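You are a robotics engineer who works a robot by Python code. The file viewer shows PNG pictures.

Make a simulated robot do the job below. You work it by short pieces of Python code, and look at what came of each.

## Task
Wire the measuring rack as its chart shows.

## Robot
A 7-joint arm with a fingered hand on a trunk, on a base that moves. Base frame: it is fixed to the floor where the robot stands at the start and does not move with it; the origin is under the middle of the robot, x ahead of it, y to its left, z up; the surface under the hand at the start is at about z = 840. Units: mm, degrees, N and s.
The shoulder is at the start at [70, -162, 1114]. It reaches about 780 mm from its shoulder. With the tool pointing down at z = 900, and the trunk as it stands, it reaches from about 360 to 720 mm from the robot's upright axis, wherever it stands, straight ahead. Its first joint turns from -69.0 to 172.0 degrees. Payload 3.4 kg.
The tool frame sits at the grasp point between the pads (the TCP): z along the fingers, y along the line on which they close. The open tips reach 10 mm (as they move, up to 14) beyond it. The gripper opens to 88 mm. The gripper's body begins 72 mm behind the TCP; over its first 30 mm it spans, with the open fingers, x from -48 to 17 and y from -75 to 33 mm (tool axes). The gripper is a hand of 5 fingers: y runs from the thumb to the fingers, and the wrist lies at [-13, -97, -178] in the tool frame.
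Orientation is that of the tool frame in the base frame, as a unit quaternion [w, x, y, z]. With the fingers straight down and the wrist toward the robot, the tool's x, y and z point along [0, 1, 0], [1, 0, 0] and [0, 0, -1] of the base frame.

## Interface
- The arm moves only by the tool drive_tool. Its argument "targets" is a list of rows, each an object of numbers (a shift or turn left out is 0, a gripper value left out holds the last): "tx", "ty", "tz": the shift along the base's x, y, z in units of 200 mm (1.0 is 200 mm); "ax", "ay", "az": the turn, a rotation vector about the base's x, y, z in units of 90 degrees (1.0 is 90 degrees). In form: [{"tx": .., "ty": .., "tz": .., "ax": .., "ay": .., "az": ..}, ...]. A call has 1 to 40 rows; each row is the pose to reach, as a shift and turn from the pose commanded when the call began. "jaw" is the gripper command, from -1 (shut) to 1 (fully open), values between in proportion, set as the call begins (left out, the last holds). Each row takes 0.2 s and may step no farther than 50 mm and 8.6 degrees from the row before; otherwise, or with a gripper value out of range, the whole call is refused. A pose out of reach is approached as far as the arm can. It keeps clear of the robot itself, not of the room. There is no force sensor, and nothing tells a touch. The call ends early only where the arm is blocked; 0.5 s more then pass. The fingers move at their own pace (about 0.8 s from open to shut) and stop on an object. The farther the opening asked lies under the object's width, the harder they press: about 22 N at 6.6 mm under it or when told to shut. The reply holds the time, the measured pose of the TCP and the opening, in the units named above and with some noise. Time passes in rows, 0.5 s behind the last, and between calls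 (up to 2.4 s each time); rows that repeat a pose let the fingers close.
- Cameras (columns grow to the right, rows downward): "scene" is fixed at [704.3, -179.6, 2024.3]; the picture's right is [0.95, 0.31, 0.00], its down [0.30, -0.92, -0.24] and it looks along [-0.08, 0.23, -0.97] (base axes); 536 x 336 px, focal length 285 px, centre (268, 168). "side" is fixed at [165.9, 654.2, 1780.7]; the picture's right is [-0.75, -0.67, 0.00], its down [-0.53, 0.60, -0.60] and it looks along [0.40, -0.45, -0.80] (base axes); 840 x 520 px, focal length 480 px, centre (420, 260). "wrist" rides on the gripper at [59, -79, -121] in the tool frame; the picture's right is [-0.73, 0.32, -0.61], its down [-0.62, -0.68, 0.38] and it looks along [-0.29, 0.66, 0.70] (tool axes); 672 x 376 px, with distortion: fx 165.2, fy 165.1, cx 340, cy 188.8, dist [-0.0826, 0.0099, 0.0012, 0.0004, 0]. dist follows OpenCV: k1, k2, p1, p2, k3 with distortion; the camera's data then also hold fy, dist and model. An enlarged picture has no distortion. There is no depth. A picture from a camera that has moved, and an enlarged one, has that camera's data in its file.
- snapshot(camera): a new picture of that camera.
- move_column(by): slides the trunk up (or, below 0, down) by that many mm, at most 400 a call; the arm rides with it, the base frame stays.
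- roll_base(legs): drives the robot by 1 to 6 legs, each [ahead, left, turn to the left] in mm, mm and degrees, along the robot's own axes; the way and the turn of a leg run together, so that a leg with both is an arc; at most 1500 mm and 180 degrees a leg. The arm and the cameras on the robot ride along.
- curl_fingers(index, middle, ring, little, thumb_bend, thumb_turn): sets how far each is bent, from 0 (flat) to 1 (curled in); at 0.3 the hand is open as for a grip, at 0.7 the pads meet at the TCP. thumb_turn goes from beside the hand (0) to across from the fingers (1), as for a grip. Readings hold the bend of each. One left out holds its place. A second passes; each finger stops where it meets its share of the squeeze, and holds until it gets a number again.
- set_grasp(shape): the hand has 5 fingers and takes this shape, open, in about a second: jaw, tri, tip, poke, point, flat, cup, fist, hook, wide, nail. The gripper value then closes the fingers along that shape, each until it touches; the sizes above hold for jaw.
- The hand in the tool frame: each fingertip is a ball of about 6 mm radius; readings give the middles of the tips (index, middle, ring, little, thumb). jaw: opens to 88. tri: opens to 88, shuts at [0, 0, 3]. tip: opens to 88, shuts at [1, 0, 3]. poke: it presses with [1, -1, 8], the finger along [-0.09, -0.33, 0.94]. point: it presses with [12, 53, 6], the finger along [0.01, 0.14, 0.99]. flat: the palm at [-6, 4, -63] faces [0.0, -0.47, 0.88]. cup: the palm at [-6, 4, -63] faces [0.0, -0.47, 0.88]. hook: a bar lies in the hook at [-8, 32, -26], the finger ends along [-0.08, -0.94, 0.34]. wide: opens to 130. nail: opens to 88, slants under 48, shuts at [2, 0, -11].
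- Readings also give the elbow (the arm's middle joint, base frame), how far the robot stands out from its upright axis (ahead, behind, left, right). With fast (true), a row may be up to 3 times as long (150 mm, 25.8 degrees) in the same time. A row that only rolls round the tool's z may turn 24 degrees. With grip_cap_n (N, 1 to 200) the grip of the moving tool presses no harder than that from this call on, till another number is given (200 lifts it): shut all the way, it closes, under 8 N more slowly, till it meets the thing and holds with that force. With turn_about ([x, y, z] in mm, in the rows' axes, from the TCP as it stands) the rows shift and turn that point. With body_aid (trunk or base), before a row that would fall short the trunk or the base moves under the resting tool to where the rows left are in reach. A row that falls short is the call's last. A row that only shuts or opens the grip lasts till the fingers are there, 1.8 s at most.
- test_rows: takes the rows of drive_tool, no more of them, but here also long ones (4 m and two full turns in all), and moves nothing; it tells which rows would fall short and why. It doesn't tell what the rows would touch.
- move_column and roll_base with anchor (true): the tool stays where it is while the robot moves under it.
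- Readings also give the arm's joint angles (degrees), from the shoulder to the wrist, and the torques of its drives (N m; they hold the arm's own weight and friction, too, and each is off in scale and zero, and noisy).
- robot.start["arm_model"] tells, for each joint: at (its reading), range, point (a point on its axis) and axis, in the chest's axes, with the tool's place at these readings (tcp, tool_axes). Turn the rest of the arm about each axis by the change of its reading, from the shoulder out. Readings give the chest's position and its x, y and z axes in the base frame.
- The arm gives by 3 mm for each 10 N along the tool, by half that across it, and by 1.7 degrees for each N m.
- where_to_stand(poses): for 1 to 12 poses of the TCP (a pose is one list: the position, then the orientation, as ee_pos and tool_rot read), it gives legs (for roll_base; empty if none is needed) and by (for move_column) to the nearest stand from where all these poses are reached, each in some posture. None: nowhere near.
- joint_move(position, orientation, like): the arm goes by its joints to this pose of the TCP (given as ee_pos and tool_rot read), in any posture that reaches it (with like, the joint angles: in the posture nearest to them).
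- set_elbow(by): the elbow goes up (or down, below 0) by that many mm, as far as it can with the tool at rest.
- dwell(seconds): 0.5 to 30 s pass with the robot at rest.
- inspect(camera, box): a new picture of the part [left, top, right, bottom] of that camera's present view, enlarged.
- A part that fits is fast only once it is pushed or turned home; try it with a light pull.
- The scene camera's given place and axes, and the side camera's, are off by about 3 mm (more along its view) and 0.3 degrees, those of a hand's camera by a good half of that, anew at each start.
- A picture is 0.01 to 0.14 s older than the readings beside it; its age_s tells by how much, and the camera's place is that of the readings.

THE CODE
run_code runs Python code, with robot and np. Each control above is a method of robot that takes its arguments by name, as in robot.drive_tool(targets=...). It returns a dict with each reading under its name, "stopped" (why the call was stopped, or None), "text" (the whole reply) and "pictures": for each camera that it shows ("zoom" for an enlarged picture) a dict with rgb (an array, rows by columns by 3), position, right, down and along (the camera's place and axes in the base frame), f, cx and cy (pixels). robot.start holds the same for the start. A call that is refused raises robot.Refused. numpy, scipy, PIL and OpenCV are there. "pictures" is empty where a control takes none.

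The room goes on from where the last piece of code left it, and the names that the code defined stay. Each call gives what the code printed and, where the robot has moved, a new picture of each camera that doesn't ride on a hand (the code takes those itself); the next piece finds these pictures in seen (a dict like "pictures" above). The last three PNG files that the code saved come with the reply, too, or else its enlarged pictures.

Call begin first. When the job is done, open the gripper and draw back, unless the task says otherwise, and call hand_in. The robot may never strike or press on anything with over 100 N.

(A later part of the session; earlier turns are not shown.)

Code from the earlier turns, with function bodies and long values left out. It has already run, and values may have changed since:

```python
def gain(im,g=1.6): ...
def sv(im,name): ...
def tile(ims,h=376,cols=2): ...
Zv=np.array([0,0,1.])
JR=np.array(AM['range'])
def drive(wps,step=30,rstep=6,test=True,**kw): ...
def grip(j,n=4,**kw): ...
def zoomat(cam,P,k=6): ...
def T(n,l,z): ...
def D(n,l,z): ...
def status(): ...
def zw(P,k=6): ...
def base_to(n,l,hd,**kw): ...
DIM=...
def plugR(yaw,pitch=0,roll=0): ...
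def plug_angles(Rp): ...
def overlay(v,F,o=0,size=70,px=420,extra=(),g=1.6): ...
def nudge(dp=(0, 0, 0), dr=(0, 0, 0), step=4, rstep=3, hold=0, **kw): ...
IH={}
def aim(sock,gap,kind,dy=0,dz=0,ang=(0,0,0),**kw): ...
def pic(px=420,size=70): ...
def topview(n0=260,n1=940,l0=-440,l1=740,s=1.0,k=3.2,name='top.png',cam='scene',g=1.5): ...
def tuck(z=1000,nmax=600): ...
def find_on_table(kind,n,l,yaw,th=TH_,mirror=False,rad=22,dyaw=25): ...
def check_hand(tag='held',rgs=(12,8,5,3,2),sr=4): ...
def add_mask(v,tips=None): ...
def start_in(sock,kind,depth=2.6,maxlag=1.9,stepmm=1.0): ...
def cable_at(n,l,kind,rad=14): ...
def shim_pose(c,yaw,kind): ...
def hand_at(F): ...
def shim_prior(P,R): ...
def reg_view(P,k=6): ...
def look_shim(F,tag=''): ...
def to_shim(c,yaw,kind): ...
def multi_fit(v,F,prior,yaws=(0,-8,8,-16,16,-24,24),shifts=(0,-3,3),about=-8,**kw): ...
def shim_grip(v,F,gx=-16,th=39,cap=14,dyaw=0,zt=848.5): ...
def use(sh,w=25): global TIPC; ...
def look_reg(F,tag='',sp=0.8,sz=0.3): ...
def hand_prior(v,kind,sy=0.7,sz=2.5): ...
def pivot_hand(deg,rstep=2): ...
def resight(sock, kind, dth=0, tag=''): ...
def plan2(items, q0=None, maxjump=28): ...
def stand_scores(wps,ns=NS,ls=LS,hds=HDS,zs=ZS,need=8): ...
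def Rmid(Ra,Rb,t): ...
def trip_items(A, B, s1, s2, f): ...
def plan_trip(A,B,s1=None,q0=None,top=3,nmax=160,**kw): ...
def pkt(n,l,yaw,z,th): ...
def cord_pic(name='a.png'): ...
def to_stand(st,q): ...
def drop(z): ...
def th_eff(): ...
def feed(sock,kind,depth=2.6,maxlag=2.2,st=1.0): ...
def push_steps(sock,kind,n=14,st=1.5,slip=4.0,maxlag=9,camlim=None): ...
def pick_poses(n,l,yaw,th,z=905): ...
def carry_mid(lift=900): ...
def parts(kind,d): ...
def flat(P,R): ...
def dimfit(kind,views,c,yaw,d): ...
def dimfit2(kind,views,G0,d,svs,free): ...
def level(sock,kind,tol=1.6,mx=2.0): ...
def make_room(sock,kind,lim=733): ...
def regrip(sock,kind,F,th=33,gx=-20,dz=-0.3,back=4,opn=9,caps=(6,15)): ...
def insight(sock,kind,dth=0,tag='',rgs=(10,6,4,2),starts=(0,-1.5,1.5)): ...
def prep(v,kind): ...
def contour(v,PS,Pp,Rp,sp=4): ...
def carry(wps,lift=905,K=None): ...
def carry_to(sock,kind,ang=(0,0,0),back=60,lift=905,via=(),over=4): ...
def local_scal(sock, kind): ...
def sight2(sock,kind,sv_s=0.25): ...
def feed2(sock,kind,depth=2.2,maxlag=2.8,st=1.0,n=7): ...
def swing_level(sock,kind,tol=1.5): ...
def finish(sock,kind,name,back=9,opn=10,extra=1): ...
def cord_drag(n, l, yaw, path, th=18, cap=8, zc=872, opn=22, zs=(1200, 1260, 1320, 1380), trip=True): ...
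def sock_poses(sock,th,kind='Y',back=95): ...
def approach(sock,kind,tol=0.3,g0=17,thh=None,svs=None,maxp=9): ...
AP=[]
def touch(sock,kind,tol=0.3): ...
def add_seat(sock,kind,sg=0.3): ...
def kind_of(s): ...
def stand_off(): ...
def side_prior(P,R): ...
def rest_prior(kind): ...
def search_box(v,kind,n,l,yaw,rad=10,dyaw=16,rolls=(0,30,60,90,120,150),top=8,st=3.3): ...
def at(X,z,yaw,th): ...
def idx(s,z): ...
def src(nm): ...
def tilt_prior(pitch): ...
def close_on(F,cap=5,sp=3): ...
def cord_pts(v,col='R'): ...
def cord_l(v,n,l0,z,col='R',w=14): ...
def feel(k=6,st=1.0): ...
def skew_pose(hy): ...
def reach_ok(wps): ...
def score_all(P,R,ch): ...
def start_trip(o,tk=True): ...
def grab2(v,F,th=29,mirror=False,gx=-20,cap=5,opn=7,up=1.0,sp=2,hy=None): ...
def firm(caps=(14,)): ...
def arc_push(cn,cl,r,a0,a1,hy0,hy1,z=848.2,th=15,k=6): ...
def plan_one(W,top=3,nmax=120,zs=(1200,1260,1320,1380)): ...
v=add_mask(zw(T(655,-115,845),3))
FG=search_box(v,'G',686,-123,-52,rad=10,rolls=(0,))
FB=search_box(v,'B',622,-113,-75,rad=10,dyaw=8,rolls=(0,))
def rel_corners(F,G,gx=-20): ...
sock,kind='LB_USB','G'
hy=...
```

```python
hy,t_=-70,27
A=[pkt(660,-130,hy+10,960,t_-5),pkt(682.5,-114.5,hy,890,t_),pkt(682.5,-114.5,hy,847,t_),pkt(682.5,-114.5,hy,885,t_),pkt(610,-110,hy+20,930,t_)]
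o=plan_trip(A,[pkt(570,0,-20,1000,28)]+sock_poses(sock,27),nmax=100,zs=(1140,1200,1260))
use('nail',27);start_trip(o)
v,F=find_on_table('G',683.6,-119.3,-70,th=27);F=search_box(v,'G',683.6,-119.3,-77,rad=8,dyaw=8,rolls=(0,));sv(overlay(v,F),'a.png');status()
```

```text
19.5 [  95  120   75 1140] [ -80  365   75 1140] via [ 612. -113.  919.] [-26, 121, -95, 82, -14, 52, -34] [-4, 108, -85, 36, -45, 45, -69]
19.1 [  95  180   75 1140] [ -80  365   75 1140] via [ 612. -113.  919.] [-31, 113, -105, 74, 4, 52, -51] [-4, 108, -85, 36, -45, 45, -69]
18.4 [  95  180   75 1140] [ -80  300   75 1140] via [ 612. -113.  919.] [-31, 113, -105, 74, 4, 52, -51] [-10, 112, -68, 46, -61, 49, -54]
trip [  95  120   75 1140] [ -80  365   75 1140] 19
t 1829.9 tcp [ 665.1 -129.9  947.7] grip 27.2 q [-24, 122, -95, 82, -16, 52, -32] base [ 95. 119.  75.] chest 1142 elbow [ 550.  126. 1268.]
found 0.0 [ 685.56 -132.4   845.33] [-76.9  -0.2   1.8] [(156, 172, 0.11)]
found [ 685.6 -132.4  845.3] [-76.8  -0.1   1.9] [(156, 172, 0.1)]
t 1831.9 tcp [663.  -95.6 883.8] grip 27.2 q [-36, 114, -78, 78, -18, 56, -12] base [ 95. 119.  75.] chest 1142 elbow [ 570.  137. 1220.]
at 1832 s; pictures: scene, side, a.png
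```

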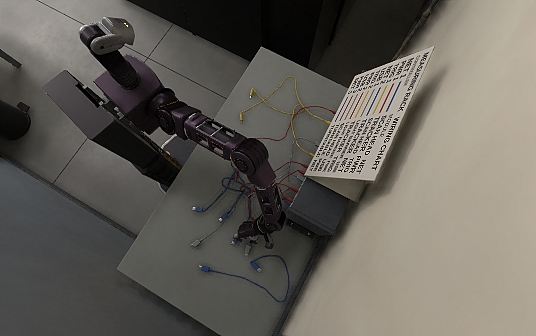

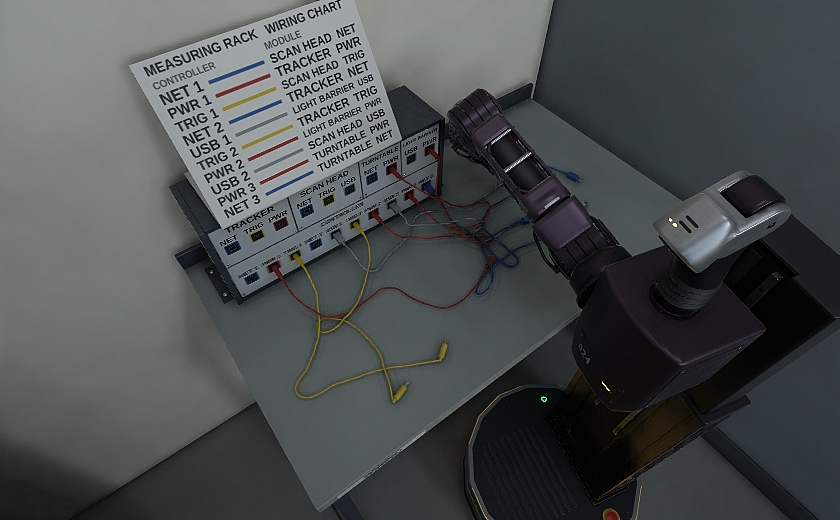

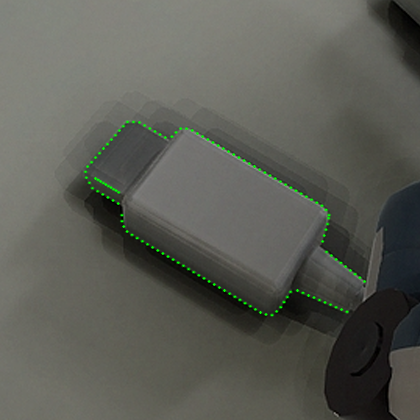

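```python
for hy in (-76,-73,-70):
    G,GR=skew_pose(hy)(F,28,False,-19.5,1)
    if reach_ok([(G+Zv*22,GR),(G,GR),(G+Zv*35,GR)]): break
print(hy);ims=grab2(v,F,th=28,gx=-19.5,up=0.8,hy=hy);ims.append(firm());sv(tile(ims),'a.png');print(th_eff());status()
```

```text
-76
over axis from tips [20.1  0.6 -4. ] plug [ 686.1 -134.2  845.3] [-77.4  -0.8   1.3] dyaw -1.3 w 23.7 [(106, 169, 0.22)]
at axis from tips [20.5  0.  -0.8] plug [ 685.3 -133.5  845.6] [-77.7  -0.8   1.2] dyaw -1.5 w 23.8 [(104, 170, 0.25)]
shut axis from tips [20.5  0.4 -0.5] plug [ 685.9 -133.3  845.5] [-76.1  -0.4   1.5] dyaw 0.1 w 13.3 [(98, 170, 0.3)]
held axis from tips [20.5  0.7 -0.2] plug [ 687.9 -134.4  855. ] [-76.1  -2.1   3. ] dyaw -0.0 w 13.3 [(94, 169, 0.4)]
cap14 axis from tips [20.8  1.  -0.3] plug [ 688.2 -134.8  854.8] [-76.3  -1.7   3.5] dyaw -0.2 w 12.0 [(98, 169, 0.39)]
29.863121716175563
t 1839.4 tcp [ 681.3 -120.3  846.6] grip 12.0 q [-38, 102, -73, 60, -19, 65, -8] base [ 95. 119.  75.] chest 1142 elbow [ 574.   96. 1166.]
at 1839 s; pictures: scene, side, a.png
```

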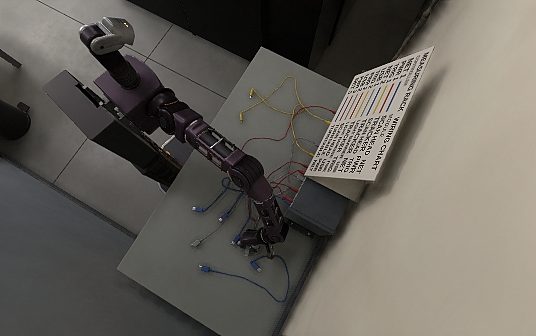

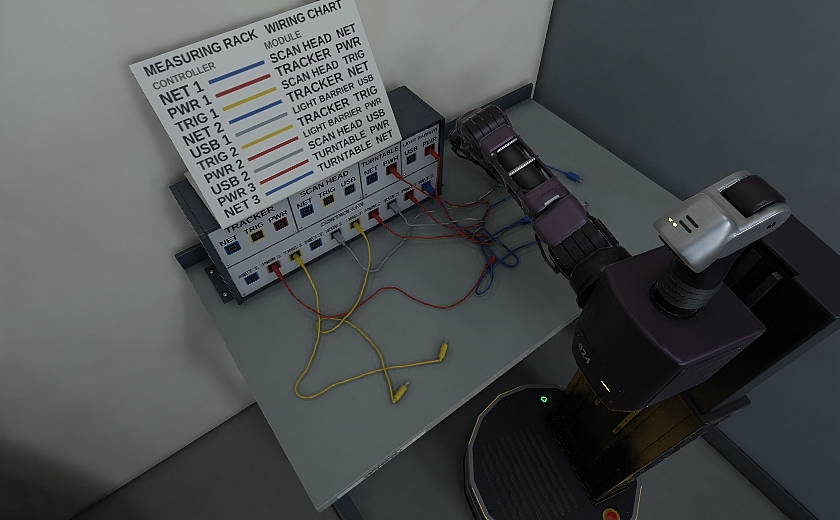

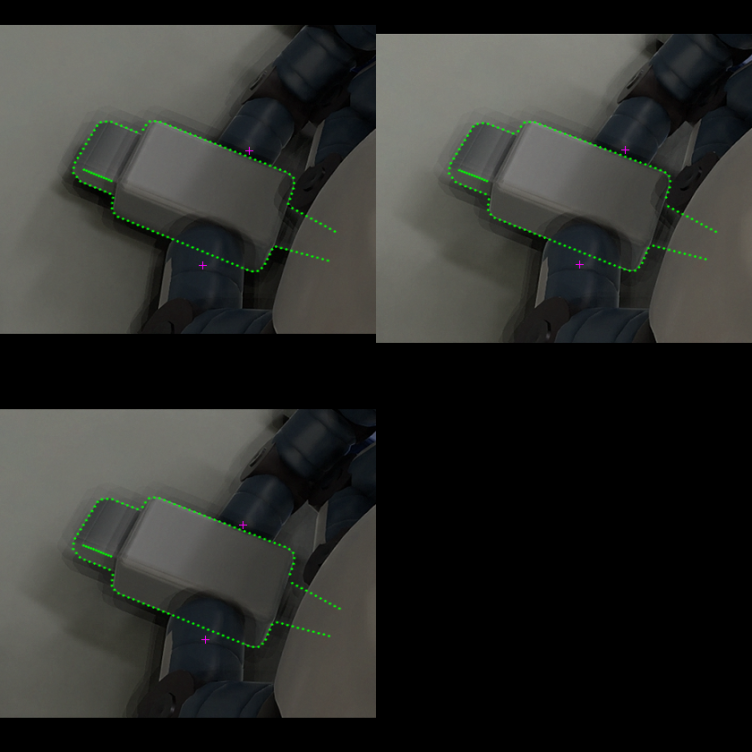

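```python
th=29
im=carry_to(sock,kind,via=[pkt(625,-105,-55,925,th),pkt(590,-30,-25,995,th),pkt(595,70,-5,1035,th),pkt(620,145,0,1032,th)],back=65,lift=885)
print(th_eff());status();sv(tile([im,gain(zoomat('scene',T(660,100,900),5)['rgb'],1.6)]),'a.png')
```

```text
carried axis from tips [21.1  0.6 -1. ] plug [ 674.2  163.  1018.7] [-0.1  3.9 -0.6] dyaw -0.4 w 11.8 [(102, 171, 0.2)]
26.042026201282084
t 1857.0 tcp [ 658.   160.8 1007.3] grip 11.8 q [-21, 127, -92, 78, -43, 18, -52] base [-79. 369.  75.] chest 1140 elbow [ 363.  383. 1291.]
at 1857 s; pictures: scene, side, a.png
```

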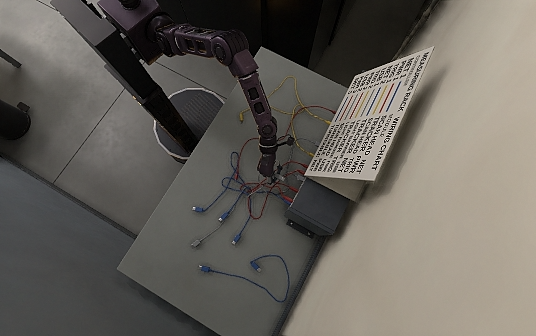

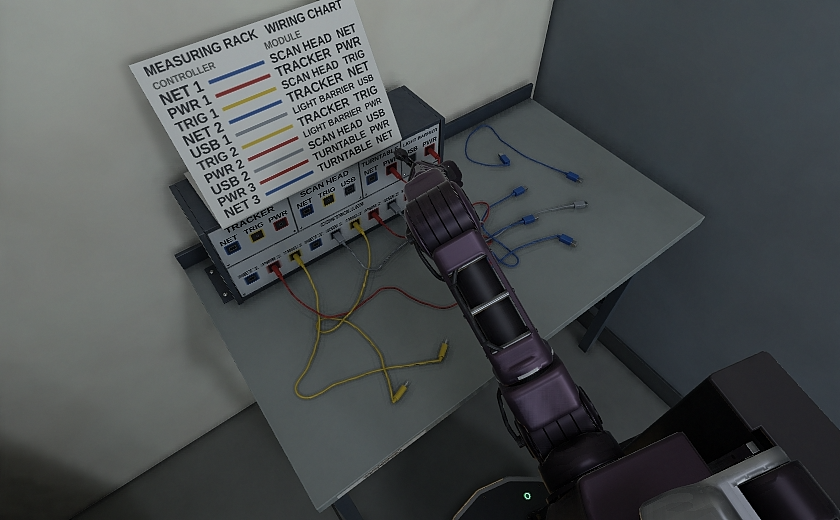

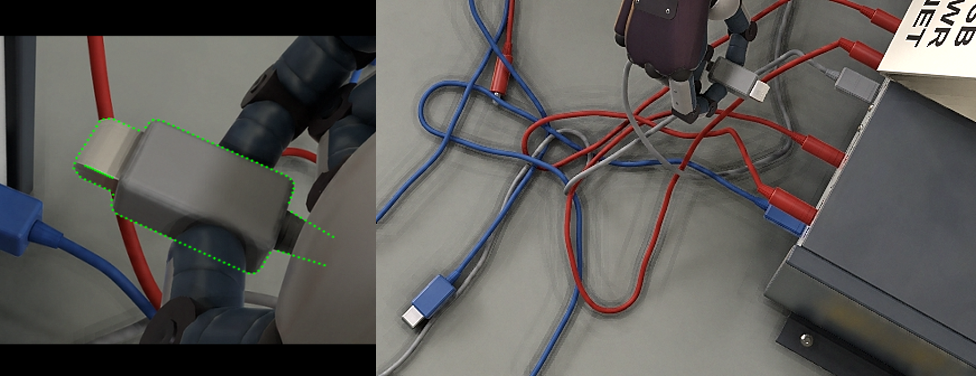

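```python
approach(sock,kind,thh=29,tol=0.25,maxp=2)
sv(tile(AP+pic(px=400)),'a.png');status()
```

```text
tip [-17.24  -0.54   2.11] ang [-2.8  2.6  0.1] | hand [21.5 -0.5  2.7] w 11.8 | reg (33, 0.13) fit [(110, 172, 0.21), (62, 128, 0.14)] ds [-0.3 -0.8 -0.1]
tip [-16.54   1.35  -0.52] ang [ 1.9  1.7 -0.9] | hand [21.3  0.3  2.1] w 11.4 | reg (34, 0.11) fit [(105, 170, 0.26), (59, 127, 0.26)] ds [-0.4 -0.6 -0.1]
tip [-16.95   0.33  -0.91] ang [ 1.   1.1 -2.2] | hand [21.3  0.7  1.5] w 11.4 | reg (32, 0.14) fit [(103, 169, 0.3), (57, 127, 0.27)] ds [-0.4 -0.4 -0.1]
tip [-3.27 -0.21  0.65] ang [-0.8  2.   2.2] | hand [21.   0.2  2.2] w 12.2 | reg (22, 0.11) fit [(97, 170, 0.32), (55, 130, 0.25)] ds [-0.3 -0.4 -0. ]
tip [-3.95  0.05 -0.07] ang [-0.6  2.3  2. ] | hand [21.   0.2  2.2] w 12.2 | reg (24, 0.12) fit [(92, 170, 0.33), (53, 126, 0.18)] ds [-0.4 -0.4 -0. ]
cam n 711.4 th_eff 26.6
t 1862.6 tcp [ 717.8  161.4 1002.7] grip 12.2 q [-8, 114, -90, 50, -39, 36, -66] base [-79. 369.  75.] chest 1140 elbow [ 381.  334. 1239.]
at 1863 s; pictures: scene, side, a.png
```

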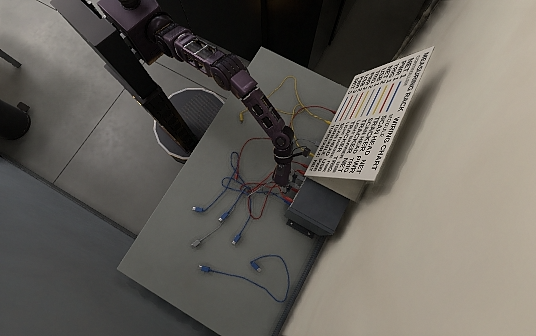

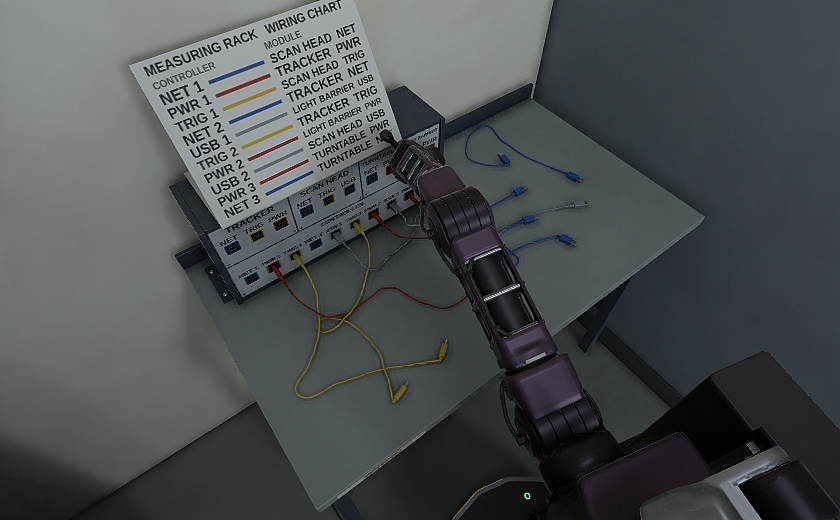

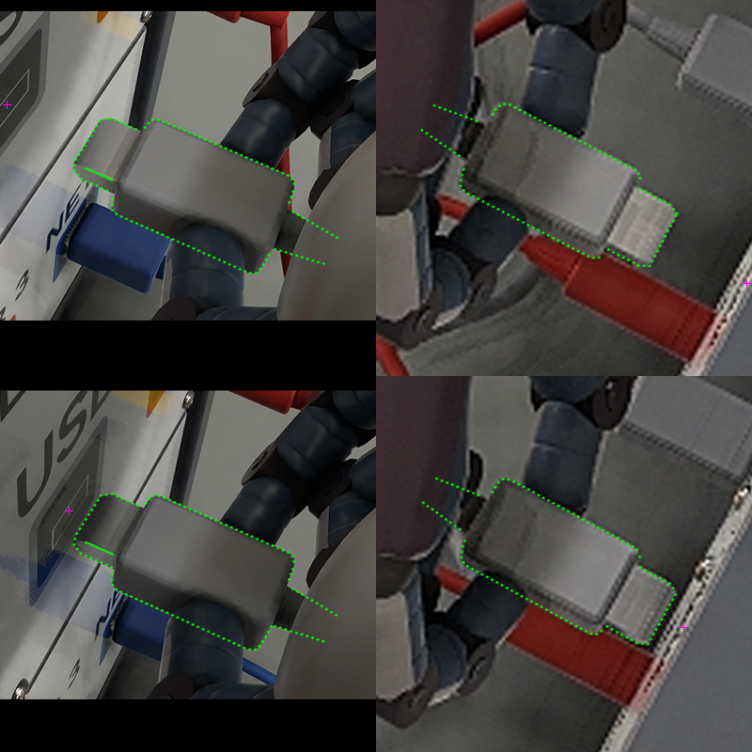

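```python
aim(sock,3.2,kind,ang=(0,1.5,0.5));sight2(sock,kind,sv_s=1.0)
touch(sock,kind);ims=feed2(sock,kind,depth=3,maxlag=2.8,st=1.2)
sv(tile(ims[-3:]+pic(px=400)),'a.png')
```

```text
tip [-2.92  0.44  0.95] ang [0.  1.5 0.5] | hand [21.   0.3  2.2] w 12.2 | reg (23, 0.13) fit [(93, 170, 0.36), (52, 130, 0.17)] ds [-0.3 -0.5 -0. ]
tip [-1.46  0.12  0.54] ang [1.2 1.6 0.8] | hand [21.1  0.3  2.4] w 12.1 | reg (22, 0.13) fit [(93, 169, 0.25), (51, 130, 0.17)] ds [-0.4 -0.5 -0.1]
tip [-1.35 -0.06  0.47] ang [1.2 1.4 0.8] | hand [21.1  0.3  2.3] w 12.1 | reg (22, 0.13) fit [(78, 169, 0.29), (51, 130, 0.25)] ds [-0.2 -0.5 -0.1]
tip [-1.73  0.2  -0.4 ] ang [1.4 1.7 0.8] | hand [21.1  0.4  2.4] w 12.1 | reg (23, 0.13) fit [(97, 169, 0.32), (52, 130, 0.22)] ds [-0.3 -0.5 -0.1]
cmd -0.5 tip [-0.6 -0.2  0.2] ang [0.8 2.2 1.3] | hand [21.   0.1  2.5] [-0.3  9.2  2.8] w 12.1 | reg 21 fit (80, 170, 0.32) cam 716
cmd 0.7 tip [ 0.1 -0.3  0. ] ang [0.9 3.  1.5] | hand [20.8  0.2  3. ] [-0.2 10.   3.1] w 12.7 | reg 21 fit (79, 168, 0.27) cam 717
cmd 1.9 tip [ 1.1 -0.1  0.3] ang [1.5 2.1 1.6] | hand [20.2  0.3  2.4] [0.4 9.  3.1] w 12.7 | reg 18 fit (74, 169, 0.31) cam 718
cmd 3.1 tip [ 1.6 -0.1  0.4] ang [0.7 1.4 2.5] | hand [20.4  0.4  2.4] [-0.5  8.3  4.1] w 11.1 | reg 17 fit (71, 170, 0.31) cam 718
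cmd 4.3 tip [ 2.  -0.2  0.2] ang [1.1 1.6 1.7] | hand [20.   0.3  2. ] [0.  8.6 3.2] w 11.0 | reg 18 fit (59, 169, 0.39) cam 720
cmd 5.5 tip [ 2.3 -0.1  0.1] ang [2.4 1.5 1.9] | hand [19.6  0.8  2. ] [1.3 8.5 3.2] w 11.0 | reg 17 fit (64, 169, 0.42) cam 720
at 1869 s; pictures: scene, side, a.png
```

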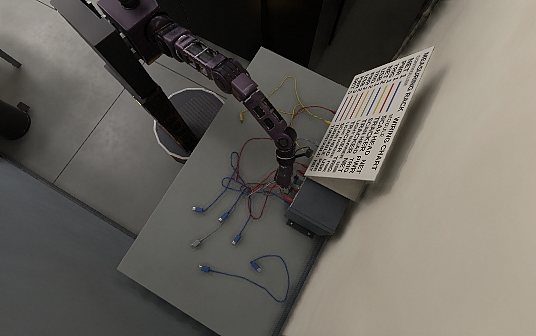

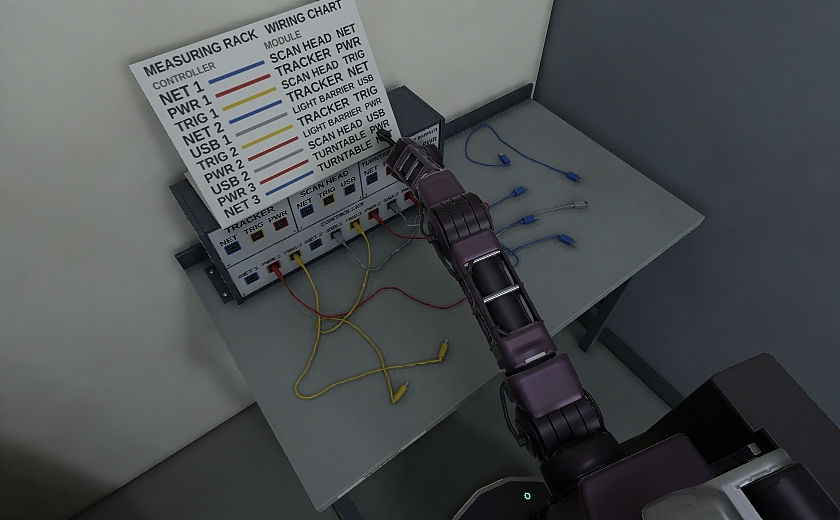

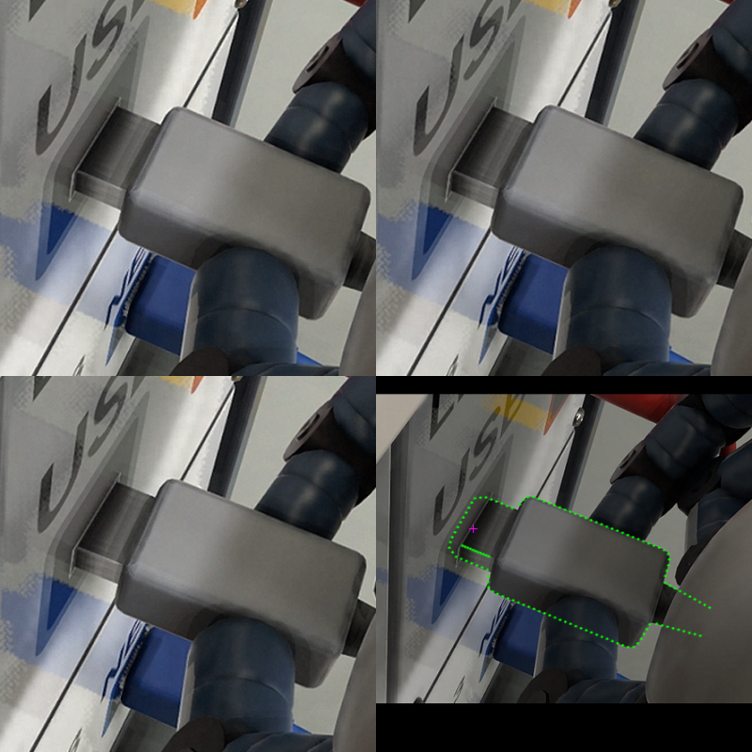

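```python
grip(-1,n=6,grip_cap_n=20);insight(sock,kind,tag='cap20')
ims=push_steps(sock,kind,st=1.8,maxlag=9,camlim=741)
sv(tile(ims[-3:]+pic(px=400)),'a.png')
```

```text
cap20 tip [ 2.8 -0.1  0.1] ang [ 2.3  3.  -0.1] | hand [19.6  0.5  2.1] [1.2 9.9 1.3] w 10.9 | reg 15 fit (59, 169, 0.37) cam 720
+1.8 tip [3.4 0.  0.1] ang [ 3.3  2.9 -1.3] | hand [19.5  0.7  1.8] [ 2.2  9.9 -0.1] w 10.9 | reg 14 fit (63, 170, 0.37) cam 721
+3.6 tip [ 4.3  0.  -0. ] ang [ 2.8  0.8 -1.4] | hand [19.2  0.5  1.2] [ 1.7  7.8 -0. ] w 10.9 | reg 8 fit (59, 169, 0.31) cam 723
+5.4 tip [4.8 0.1 0. ] ang [ 4.   0.2 -1.9] | hand [18.5  0.7  1.1] [ 3.   7.2 -0.7] w 10.9 | reg 8 fit (53, 169, 0.25) cam 724
+7.2 tip [8.5 0.2 0.1] ang [ 1.5 -0.7 -2.6] | hand [19.2  0.1  1.3] [ 0.5  6.2 -0.9] w 10.9 | reg 9 fit (47, 170, 0.14) cam 727
at 1874 s; pictures: scene, side, a.png
```

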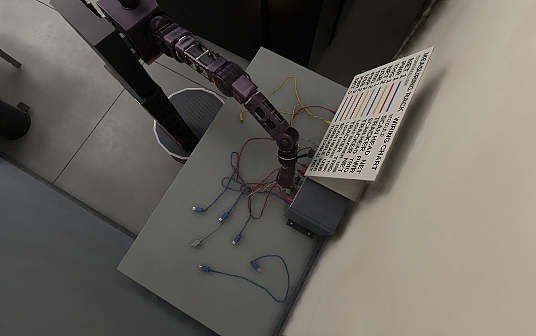

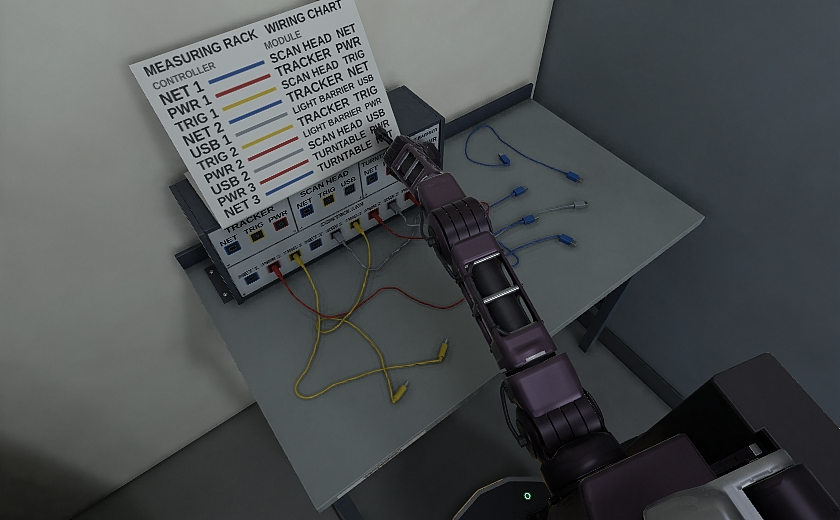

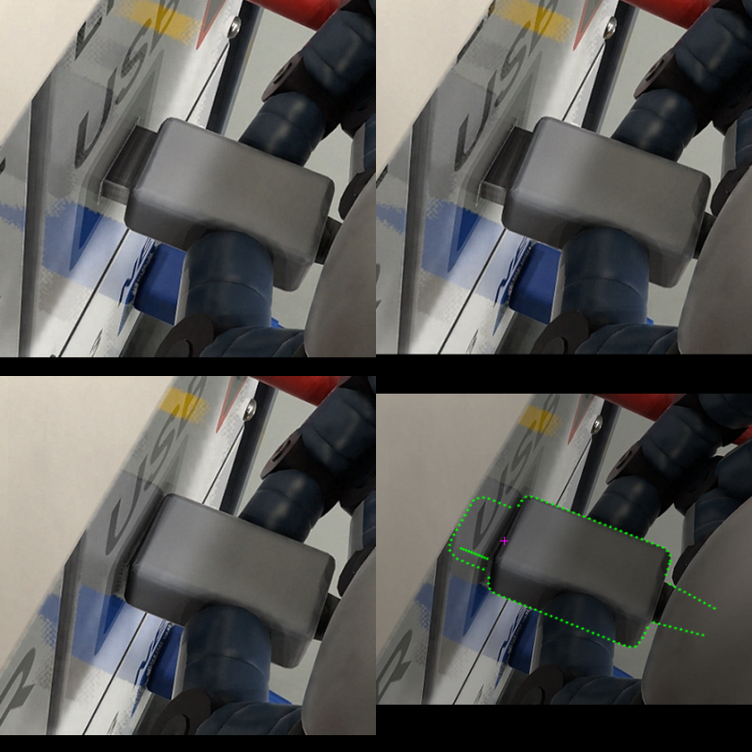

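```python
im=finish(sock,kind,'G2',back=10.5,extra=2.5,opn=9);sv(tile(im),'a.png')
stand_off();topview(380,830,-330,450,s=0.7,k=5,name='b.png')
```

```text
pull tip [ 8.6  0.2 -0.4] ang [ 1.3 -0.3 -0.4] | hand [23.7 -0.   2. ] [ 0.1  6.8 -0.1] w 9.4 | reg 6 fit (56, 170, 0.16) cam 722
LB_USB: gap 0.47 ang [-2.   0.2  0.5] reg (25, 0.22) fit [(98, 173, 0.13)]
at 1889 s; pictures: scene, side, a.png, b.png
```

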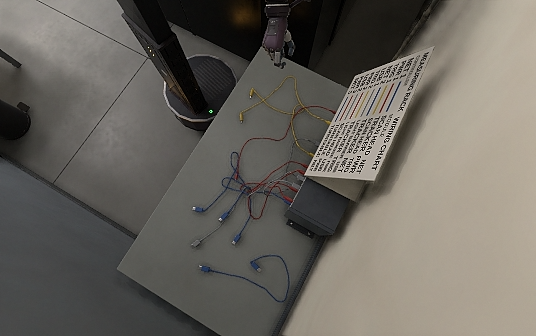

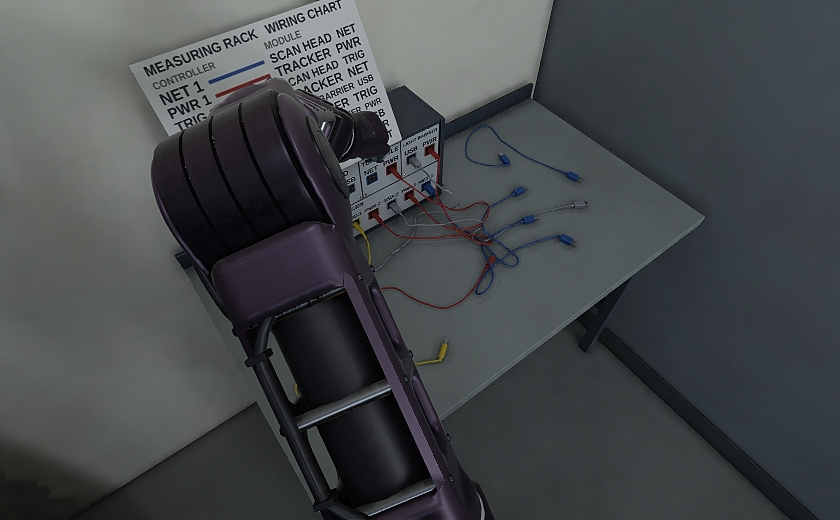

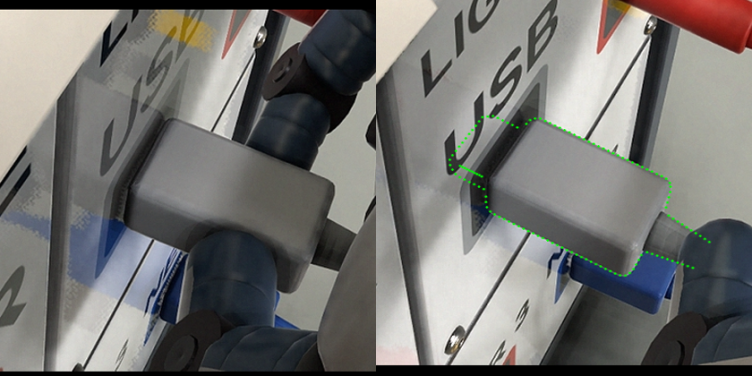

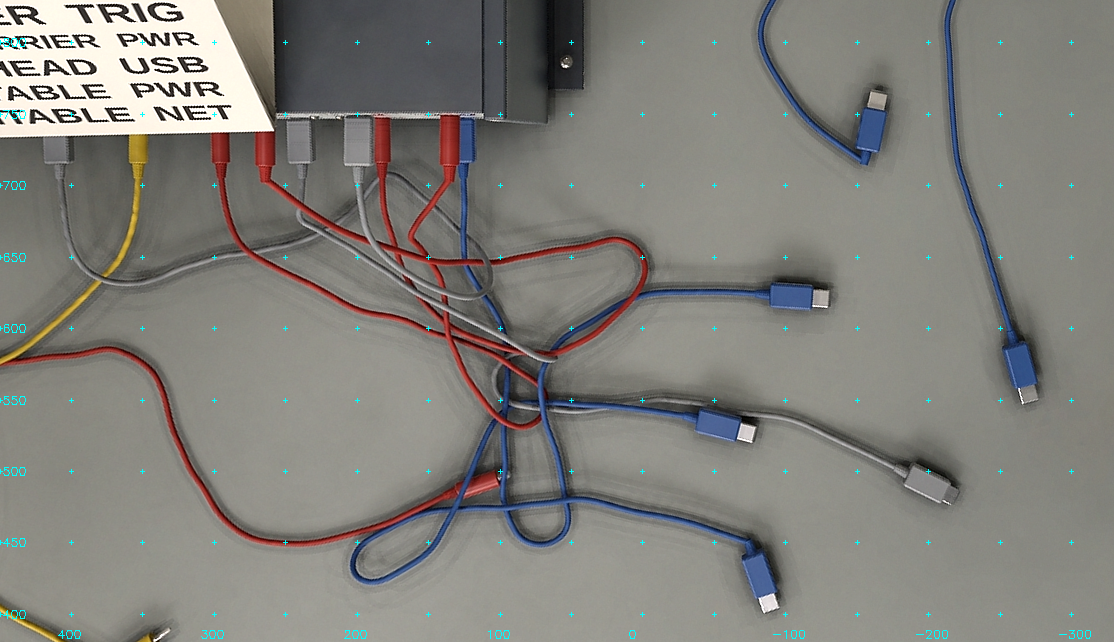

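```python
sock,kind='TT_NET','B'
for hy,t_ in ((-93,27),(-86,27),(-80,27)):
    A=[pkt(610,-115,hy+10,960,t_-5),pkt(624,-101,hy,890,t_),pkt(624,-101,hy,847,t_),pkt(624,-101,hy,885,t_),pkt(570,-70,hy+25,930,t_)]
    o=plan_trip(A,[pkt(540,40,-30,1000,28)]+sock_poses(sock,27),nmax=100,zs=(1140,1200,1260,1320,1380));print(hy)
    if o and o[0][1]>15: break
```

```text
10.8 [  95    0   90 1200] [  95    0   90 1200] via [557. -18. 955.] [-9, 114, -107, 85, -6, 62, -9] [-47, 134, -28, 75, -58, 65, -6]
11.5 [  95  120   75 1200] [  40  120   75 1200] via [584. -18. 955.] [-28, 114, -92, 81, -5, 59, -19] [-47, 135, -22, 77, -68, 62, -8]
11.5 [  95  120   75 1200] [  40  180   75 1200] via [584. -48. 955.] [-28, 114, -92, 81, -5, 59, -19] [-40, 135, -34, 86, -71, 53, -6]
-93
18.0 [  95  120   75 1200] [ -80  300   75 1200] via [ 644. -108.  955.] [-30, 116, -90, 86, -9, 53, -21] [-47, 114, -35, 46, -61, 52, -41]
17.9 [  95  120   75 1200] [ -20  365   75 1200] via [ 614. -141.  955.] [-30, 116, -90, 86, -9, 53, -21] [-11, 119, -66, 76, -82, 44, -22]
17.9 [  95  120   75 1200] [ -80  365   75 1200] via [ 644. -141.  955.] [-30, 116, -90, 86, -9, 53, -21] [-37, 111, -51, 47, -56, 45, -46]
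-86
at 1889 s; pictures: none, as the robot has not moved
```

```python
o=[o[1],o[0]]+o[2:];use('nail',27);start_trip(o)
v,F=find_on_table('B',623.7,-105.6,-86,th=27,rad=10)
for hy in (plug_angles(F['R'])[0],-90,-86):
    G,GR=skew_pose(hy)(F,28,False,-19.5,1)
    if reach_ok([(G+Zv*22,GR),(G,GR),(G+Zv*35,GR)]): break
print(hy);ims=grab2(v,F,th=28,gx=-19.5,up=0.4,hy=hy);ims.append(firm());sv(tile(ims),'a.png');print(th_eff());status()
```

```text
trip [  95  120   75 1200] [ -20  365   75 1200] 18
t 1898.0 tcp [ 612.6 -116.8  948.3] grip 26.6 q [-29, 116, -90, 86, -10, 53, -20] base [ 97. 118.  75.] chest 1202 elbow [ 562.  123. 1296.]
found 0.86 [ 622.1  -118.47  844.37] [-95.   -2.5   1.1] [(174, 195, 0.16)]
-94.97061810314217
over axis from tips [19.4 -0.  -3.4] plug [ 621.9 -117.8  846.4] [-94.4  -0.7   0.7] dyaw 0.7 w 24.1 [(96, 193, 0.15)]
at axis from tips [20.3  0.1 -2. ] plug [ 622.8 -118.6  846.5] [-93.1  -0.3   0.7] dyaw 1.6 w 24.1 [(103, 192, 0.18)]
shut axis from tips [20.9  0.  -0.7] plug [ 622.2 -119.4  846. ] [-92.6   0.3   1. ] dyaw 2.1 w 12.6 [(107, 190, 0.22)]
held axis from tips [20.9  0.2 -0.9] plug [ 622.5 -120.3  855.6] [-94.2  -0.7   1.3] dyaw 0.5 w 12.1 [(112, 193, 0.26)]
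cap14 axis from tips [20.7  0.2 -0.7] plug [ 623.1 -120.2  855.7] [-93.2  -0.8   2.6] dyaw 1.5 w 12.0 [(110, 193, 0.36)]
28.869866331690254
t 1907.9 tcp [ 621.5 -103.8  845.8] grip 12.0 q [-38, 94, -68, 60, -16, 68, 7] base [ 97. 118.  75.] chest 1202 elbow [ 572.   75. 1194.]
at 1908 s; pictures: scene, side, a.png
```

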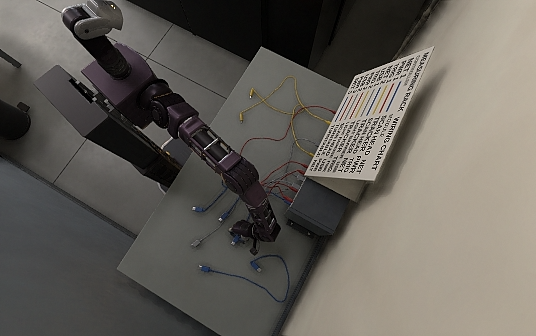

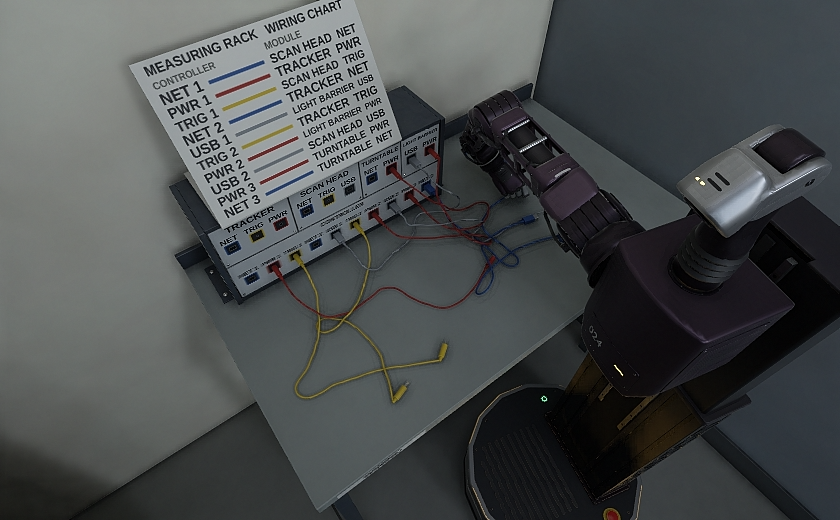

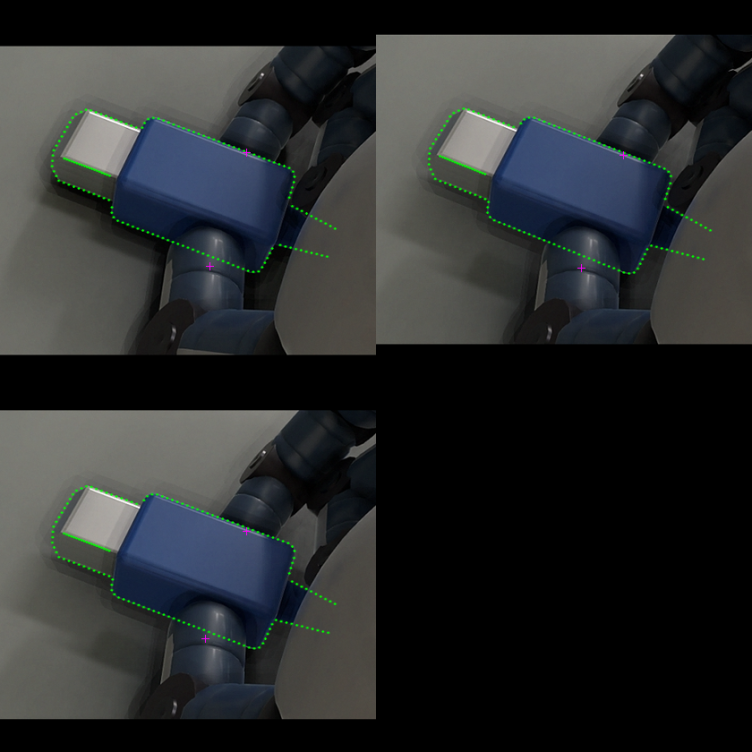

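```python
th=28;nudge([0,0,22],step=8)
drive([pkt(560,-90,-85,880,th),pkt(505,-55,-75,888,th),pkt(495,-5,-55,950,th)],step=12,rstep=4)
IH['a2'],IH['B2']=IH['a'],IH['B'];v,F=check_hand('lifted',sr=8);status()
sv(np.vstack([gain(zoomat('scene',T(570,70,860),5)['rgb'],1.7)]),'a.png');sv(gain(zoomat('side',T(570,70,860),5)['rgb'],1.7),'b.png')
```

```text
lifted axis from tips [20.8  0.3 -0.9] plug [509.3 -20.  949.7] [-55.2   0.1   2.8] dyaw -0.1 w 12.0 [(108, 193, 0.19)]
t 1913.2 tcp [497.8  -7.6 939.8] grip 12.0 q [-56, 139, -60, 135, -36, 11, 16] base [ 97. 118.  75.] chest 1202 elbow [ 532.  272. 1312.]
at 1913 s; pictures: scene, side, a.png, b.png
```

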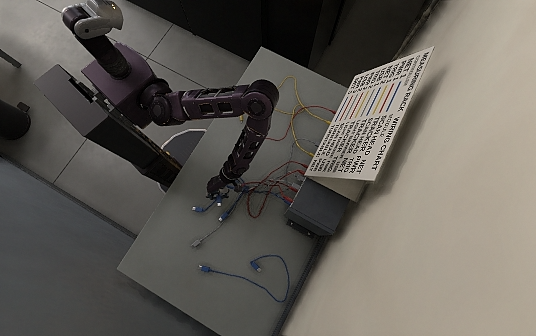

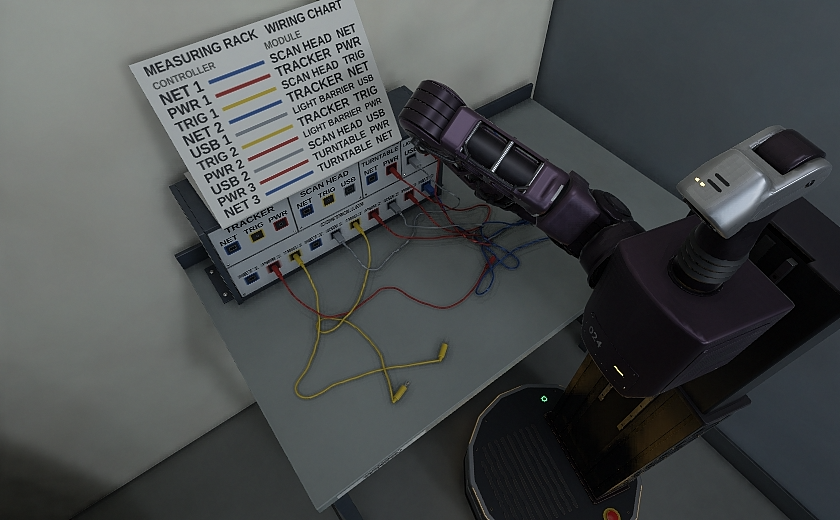

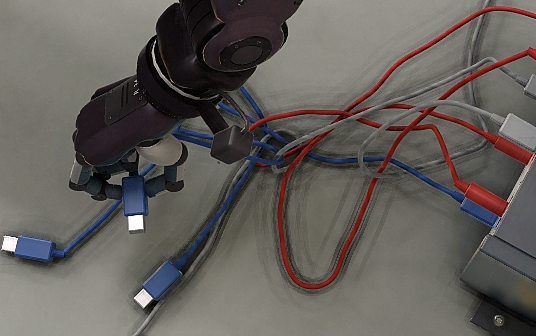

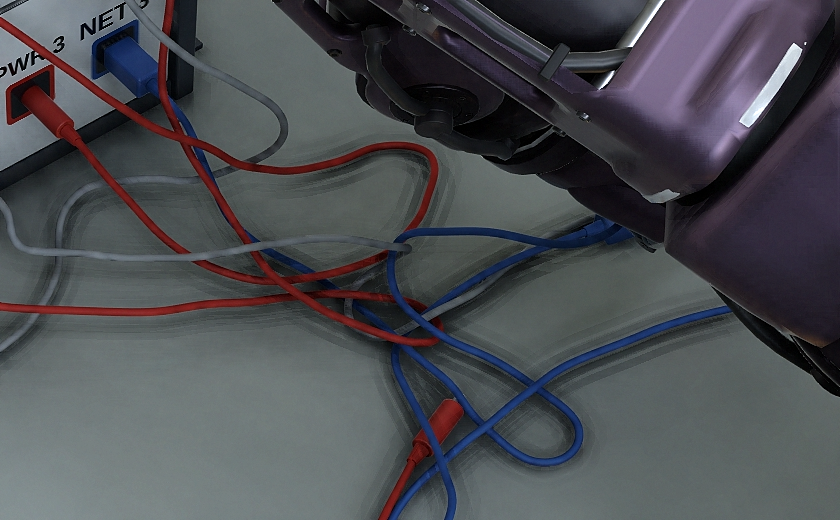

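```python
r=base_to(-10,190,75,anchor=True);print(r['stopped']);status()
im=carry_to(sock,kind,via=[pkt(505,70,-30,1000,th),pkt(560,190,-10,1030,th)],back=70,lift=900)
print(th_eff());status();sv(tile([im,gain(zoomat('scene',T(600,150,900),4)['rgb'],1.6)]),'a.png')
```

```text
None
t 1916.7 tcp [497.4  -7.3 939.2] grip 11.9 q [-40, 124, -75, 108, -36, 29, 0] base [-13. 189.  75.] chest 1202 elbow [ 451.  250. 1314.]
carried axis from tips [20.6  0.2 -1.3] plug [ 664.2  274.9 1021.1] [ 1.3  8.2 -0.3] dyaw 1.3 w 11.3 [(128, 189, 0.15)]
19.89442417050003
t 1928.5 tcp [ 646.1  273.8 1009.5] grip 11.3 q [-27, 134, -70, 104, -89, 29, 4] base [-22. 363.  75.] chest 1202 elbow [ 410.  423. 1375.]
at 1929 s; pictures: scene, side, a.png
```

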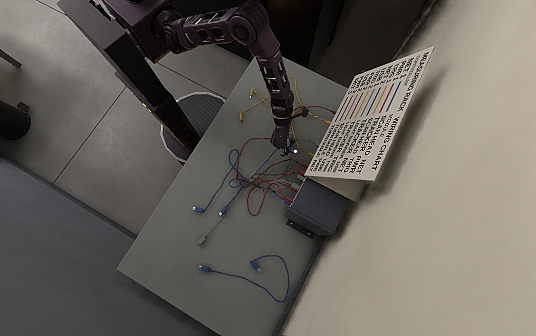

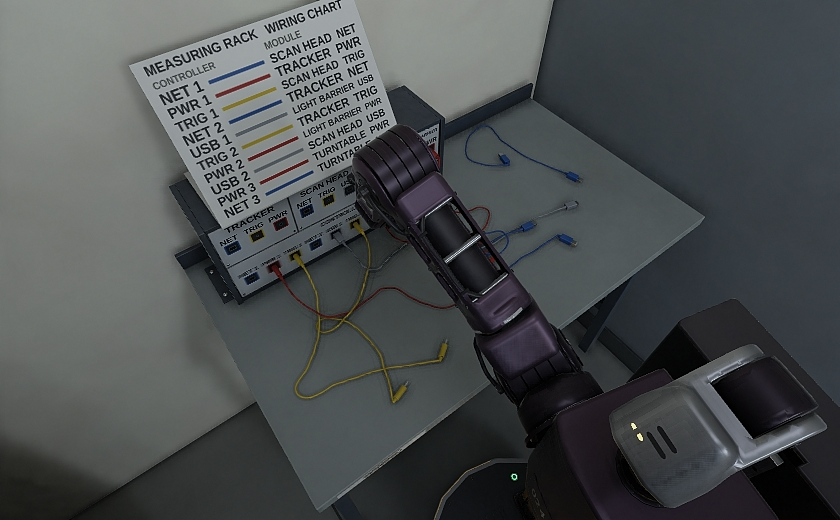

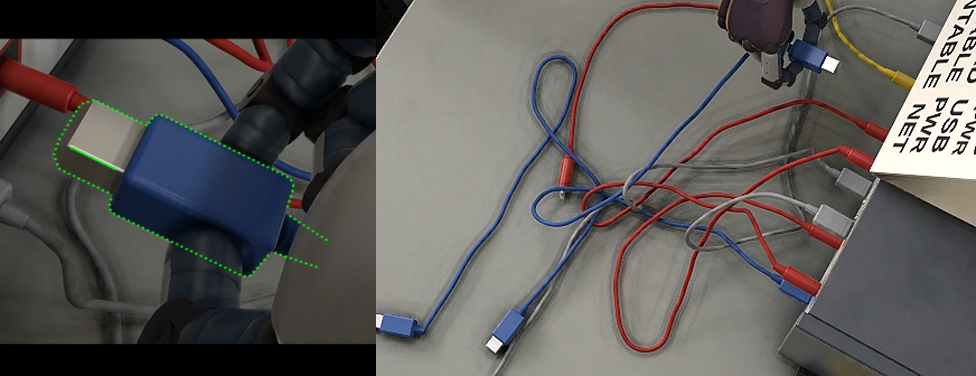

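```python
approach(sock,kind,thh=29,tol=0.25,maxp=2.5)
sv(tile(AP+pic(px=400)),'a.png');status()
```

```text
tip [-15.26   0.34  -0.68] ang [ 0.4  2.9 -0.2] | hand [20.2  0.6  4.3] w 11.3 | reg (25, 0.13) fit [(129, 189, 0.16), (61, 156, 0.15)] ds [ 0.8 -0.3 -0.1]
tip [-16.75  -1.03   0.18] ang [0.2 2.6 0. ] | hand [20.2  0.7  4.3] w 11.3 | reg (26, 0.13) fit [(128, 188, 0.13), (71, 156, 0.28)] ds [-0.7 -0.  -0. ]
 tip [-3.34  0.67 -1.83] ang [0.1 2.6 0.1] | hand [20.1  0.7  4.4] [ 1.6 15.9  2.5] w 11.3 | reg (0, None) fit [(121, 188, 0.17)]
 tip [-3.83  0.4   1.28] ang [0.2 2.6 0.1] | hand [20.1  0.7  4.4] [ 1.6 15.9  2.4] w 11.3 | reg (0, None) fit [(121, 188, 0.18)]
 tip [-2.34  0.48  0.23] ang [0.2 2.6 0.2] | hand [20.1  0.7  4.4] [ 1.5 15.8  2.5] w 11.3 | reg (0, None) fit [(121, 188, 0.17)]
 tip [-2.54  0.32 -0.28] ang [0.2 2.5 0.2] | hand [20.1  0.7  4.4] [ 1.5 15.8  2.5] w 11.3 | reg (0, None) fit [(119, 188, 0.16)]
cam n 727.2 th_eff 19.2
t 1934.3 tcp [ 715.1  272.  1004.2] grip 11.3 q [-19, 122, -64, 76, -70, 46, -31] base [-22. 363.  75.] chest 1202 elbow [ 436.  373. 1328.]
at 1934 s; pictures: scene, side, a.png
```

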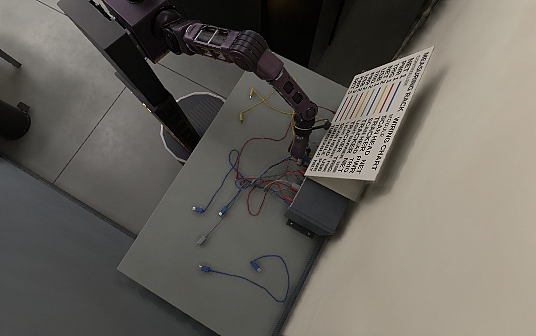

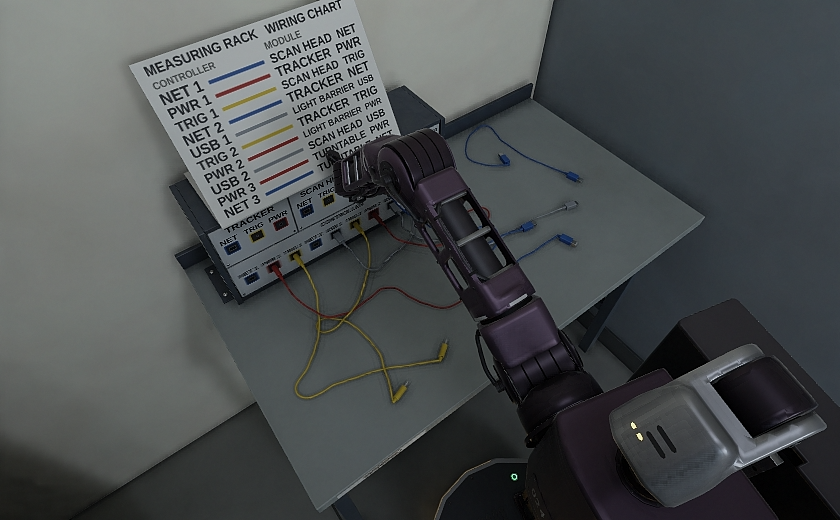

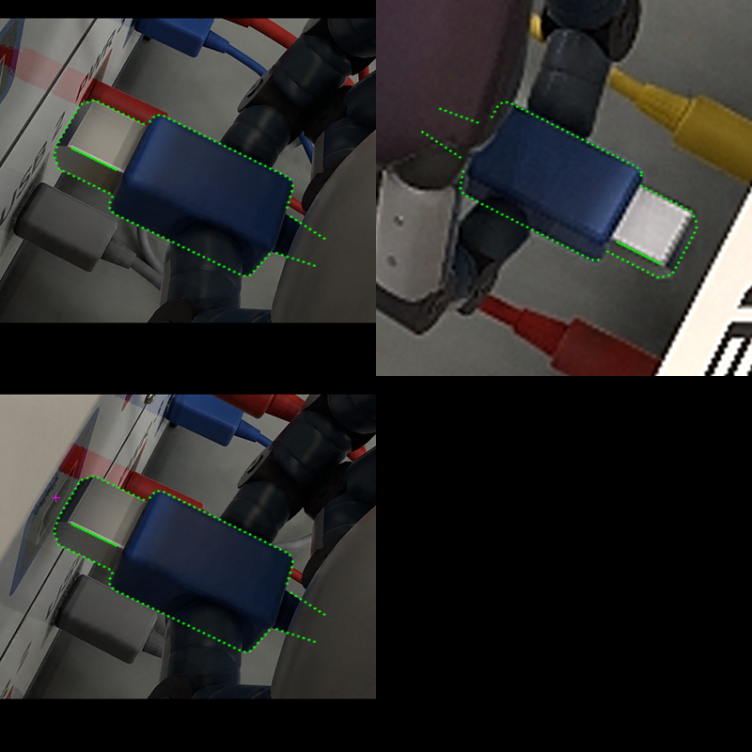

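```python
src('pivot_hand');src('aim');src('th_eff')
nudge(D(-2,0,0),step=2);nudge(D(0,0,-22),step=4);nudge(D(4.5+1.5,0,0),step=1.5)
IH['a2'],IH['B2']=IH['a'],IH['B'];v,F=check_hand('touch',sr=8);print(th_eff())
ims=[overlay(v,F)]
for k in range(3):
    pivot_hand(4);IH['a2'],IH['B2']=IH['a'],IH['B'];v,F=check_hand('pivot',sr=8);print(th_eff());ims.append(overlay(v,F))
sv(tile(ims),'a.png')
```

```text
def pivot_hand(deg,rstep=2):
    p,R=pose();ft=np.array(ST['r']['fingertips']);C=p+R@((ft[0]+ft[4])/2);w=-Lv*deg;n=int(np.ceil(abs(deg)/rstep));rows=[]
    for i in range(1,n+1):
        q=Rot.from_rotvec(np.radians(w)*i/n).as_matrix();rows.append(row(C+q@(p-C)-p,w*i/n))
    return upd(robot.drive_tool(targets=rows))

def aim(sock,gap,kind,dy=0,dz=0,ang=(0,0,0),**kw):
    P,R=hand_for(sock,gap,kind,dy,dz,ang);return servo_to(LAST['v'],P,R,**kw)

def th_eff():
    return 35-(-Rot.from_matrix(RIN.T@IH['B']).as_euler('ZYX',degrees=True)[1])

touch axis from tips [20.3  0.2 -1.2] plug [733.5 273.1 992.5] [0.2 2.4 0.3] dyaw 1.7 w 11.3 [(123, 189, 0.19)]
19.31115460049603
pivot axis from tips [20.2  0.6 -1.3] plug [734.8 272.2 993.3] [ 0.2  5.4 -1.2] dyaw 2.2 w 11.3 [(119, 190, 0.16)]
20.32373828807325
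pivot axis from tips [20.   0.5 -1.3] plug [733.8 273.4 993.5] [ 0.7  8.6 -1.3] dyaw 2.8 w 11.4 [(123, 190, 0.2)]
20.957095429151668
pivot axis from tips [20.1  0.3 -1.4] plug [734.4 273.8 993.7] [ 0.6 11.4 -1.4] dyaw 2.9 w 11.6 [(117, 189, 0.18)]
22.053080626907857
at 1941 s; pictures: scene, side, a.png
```

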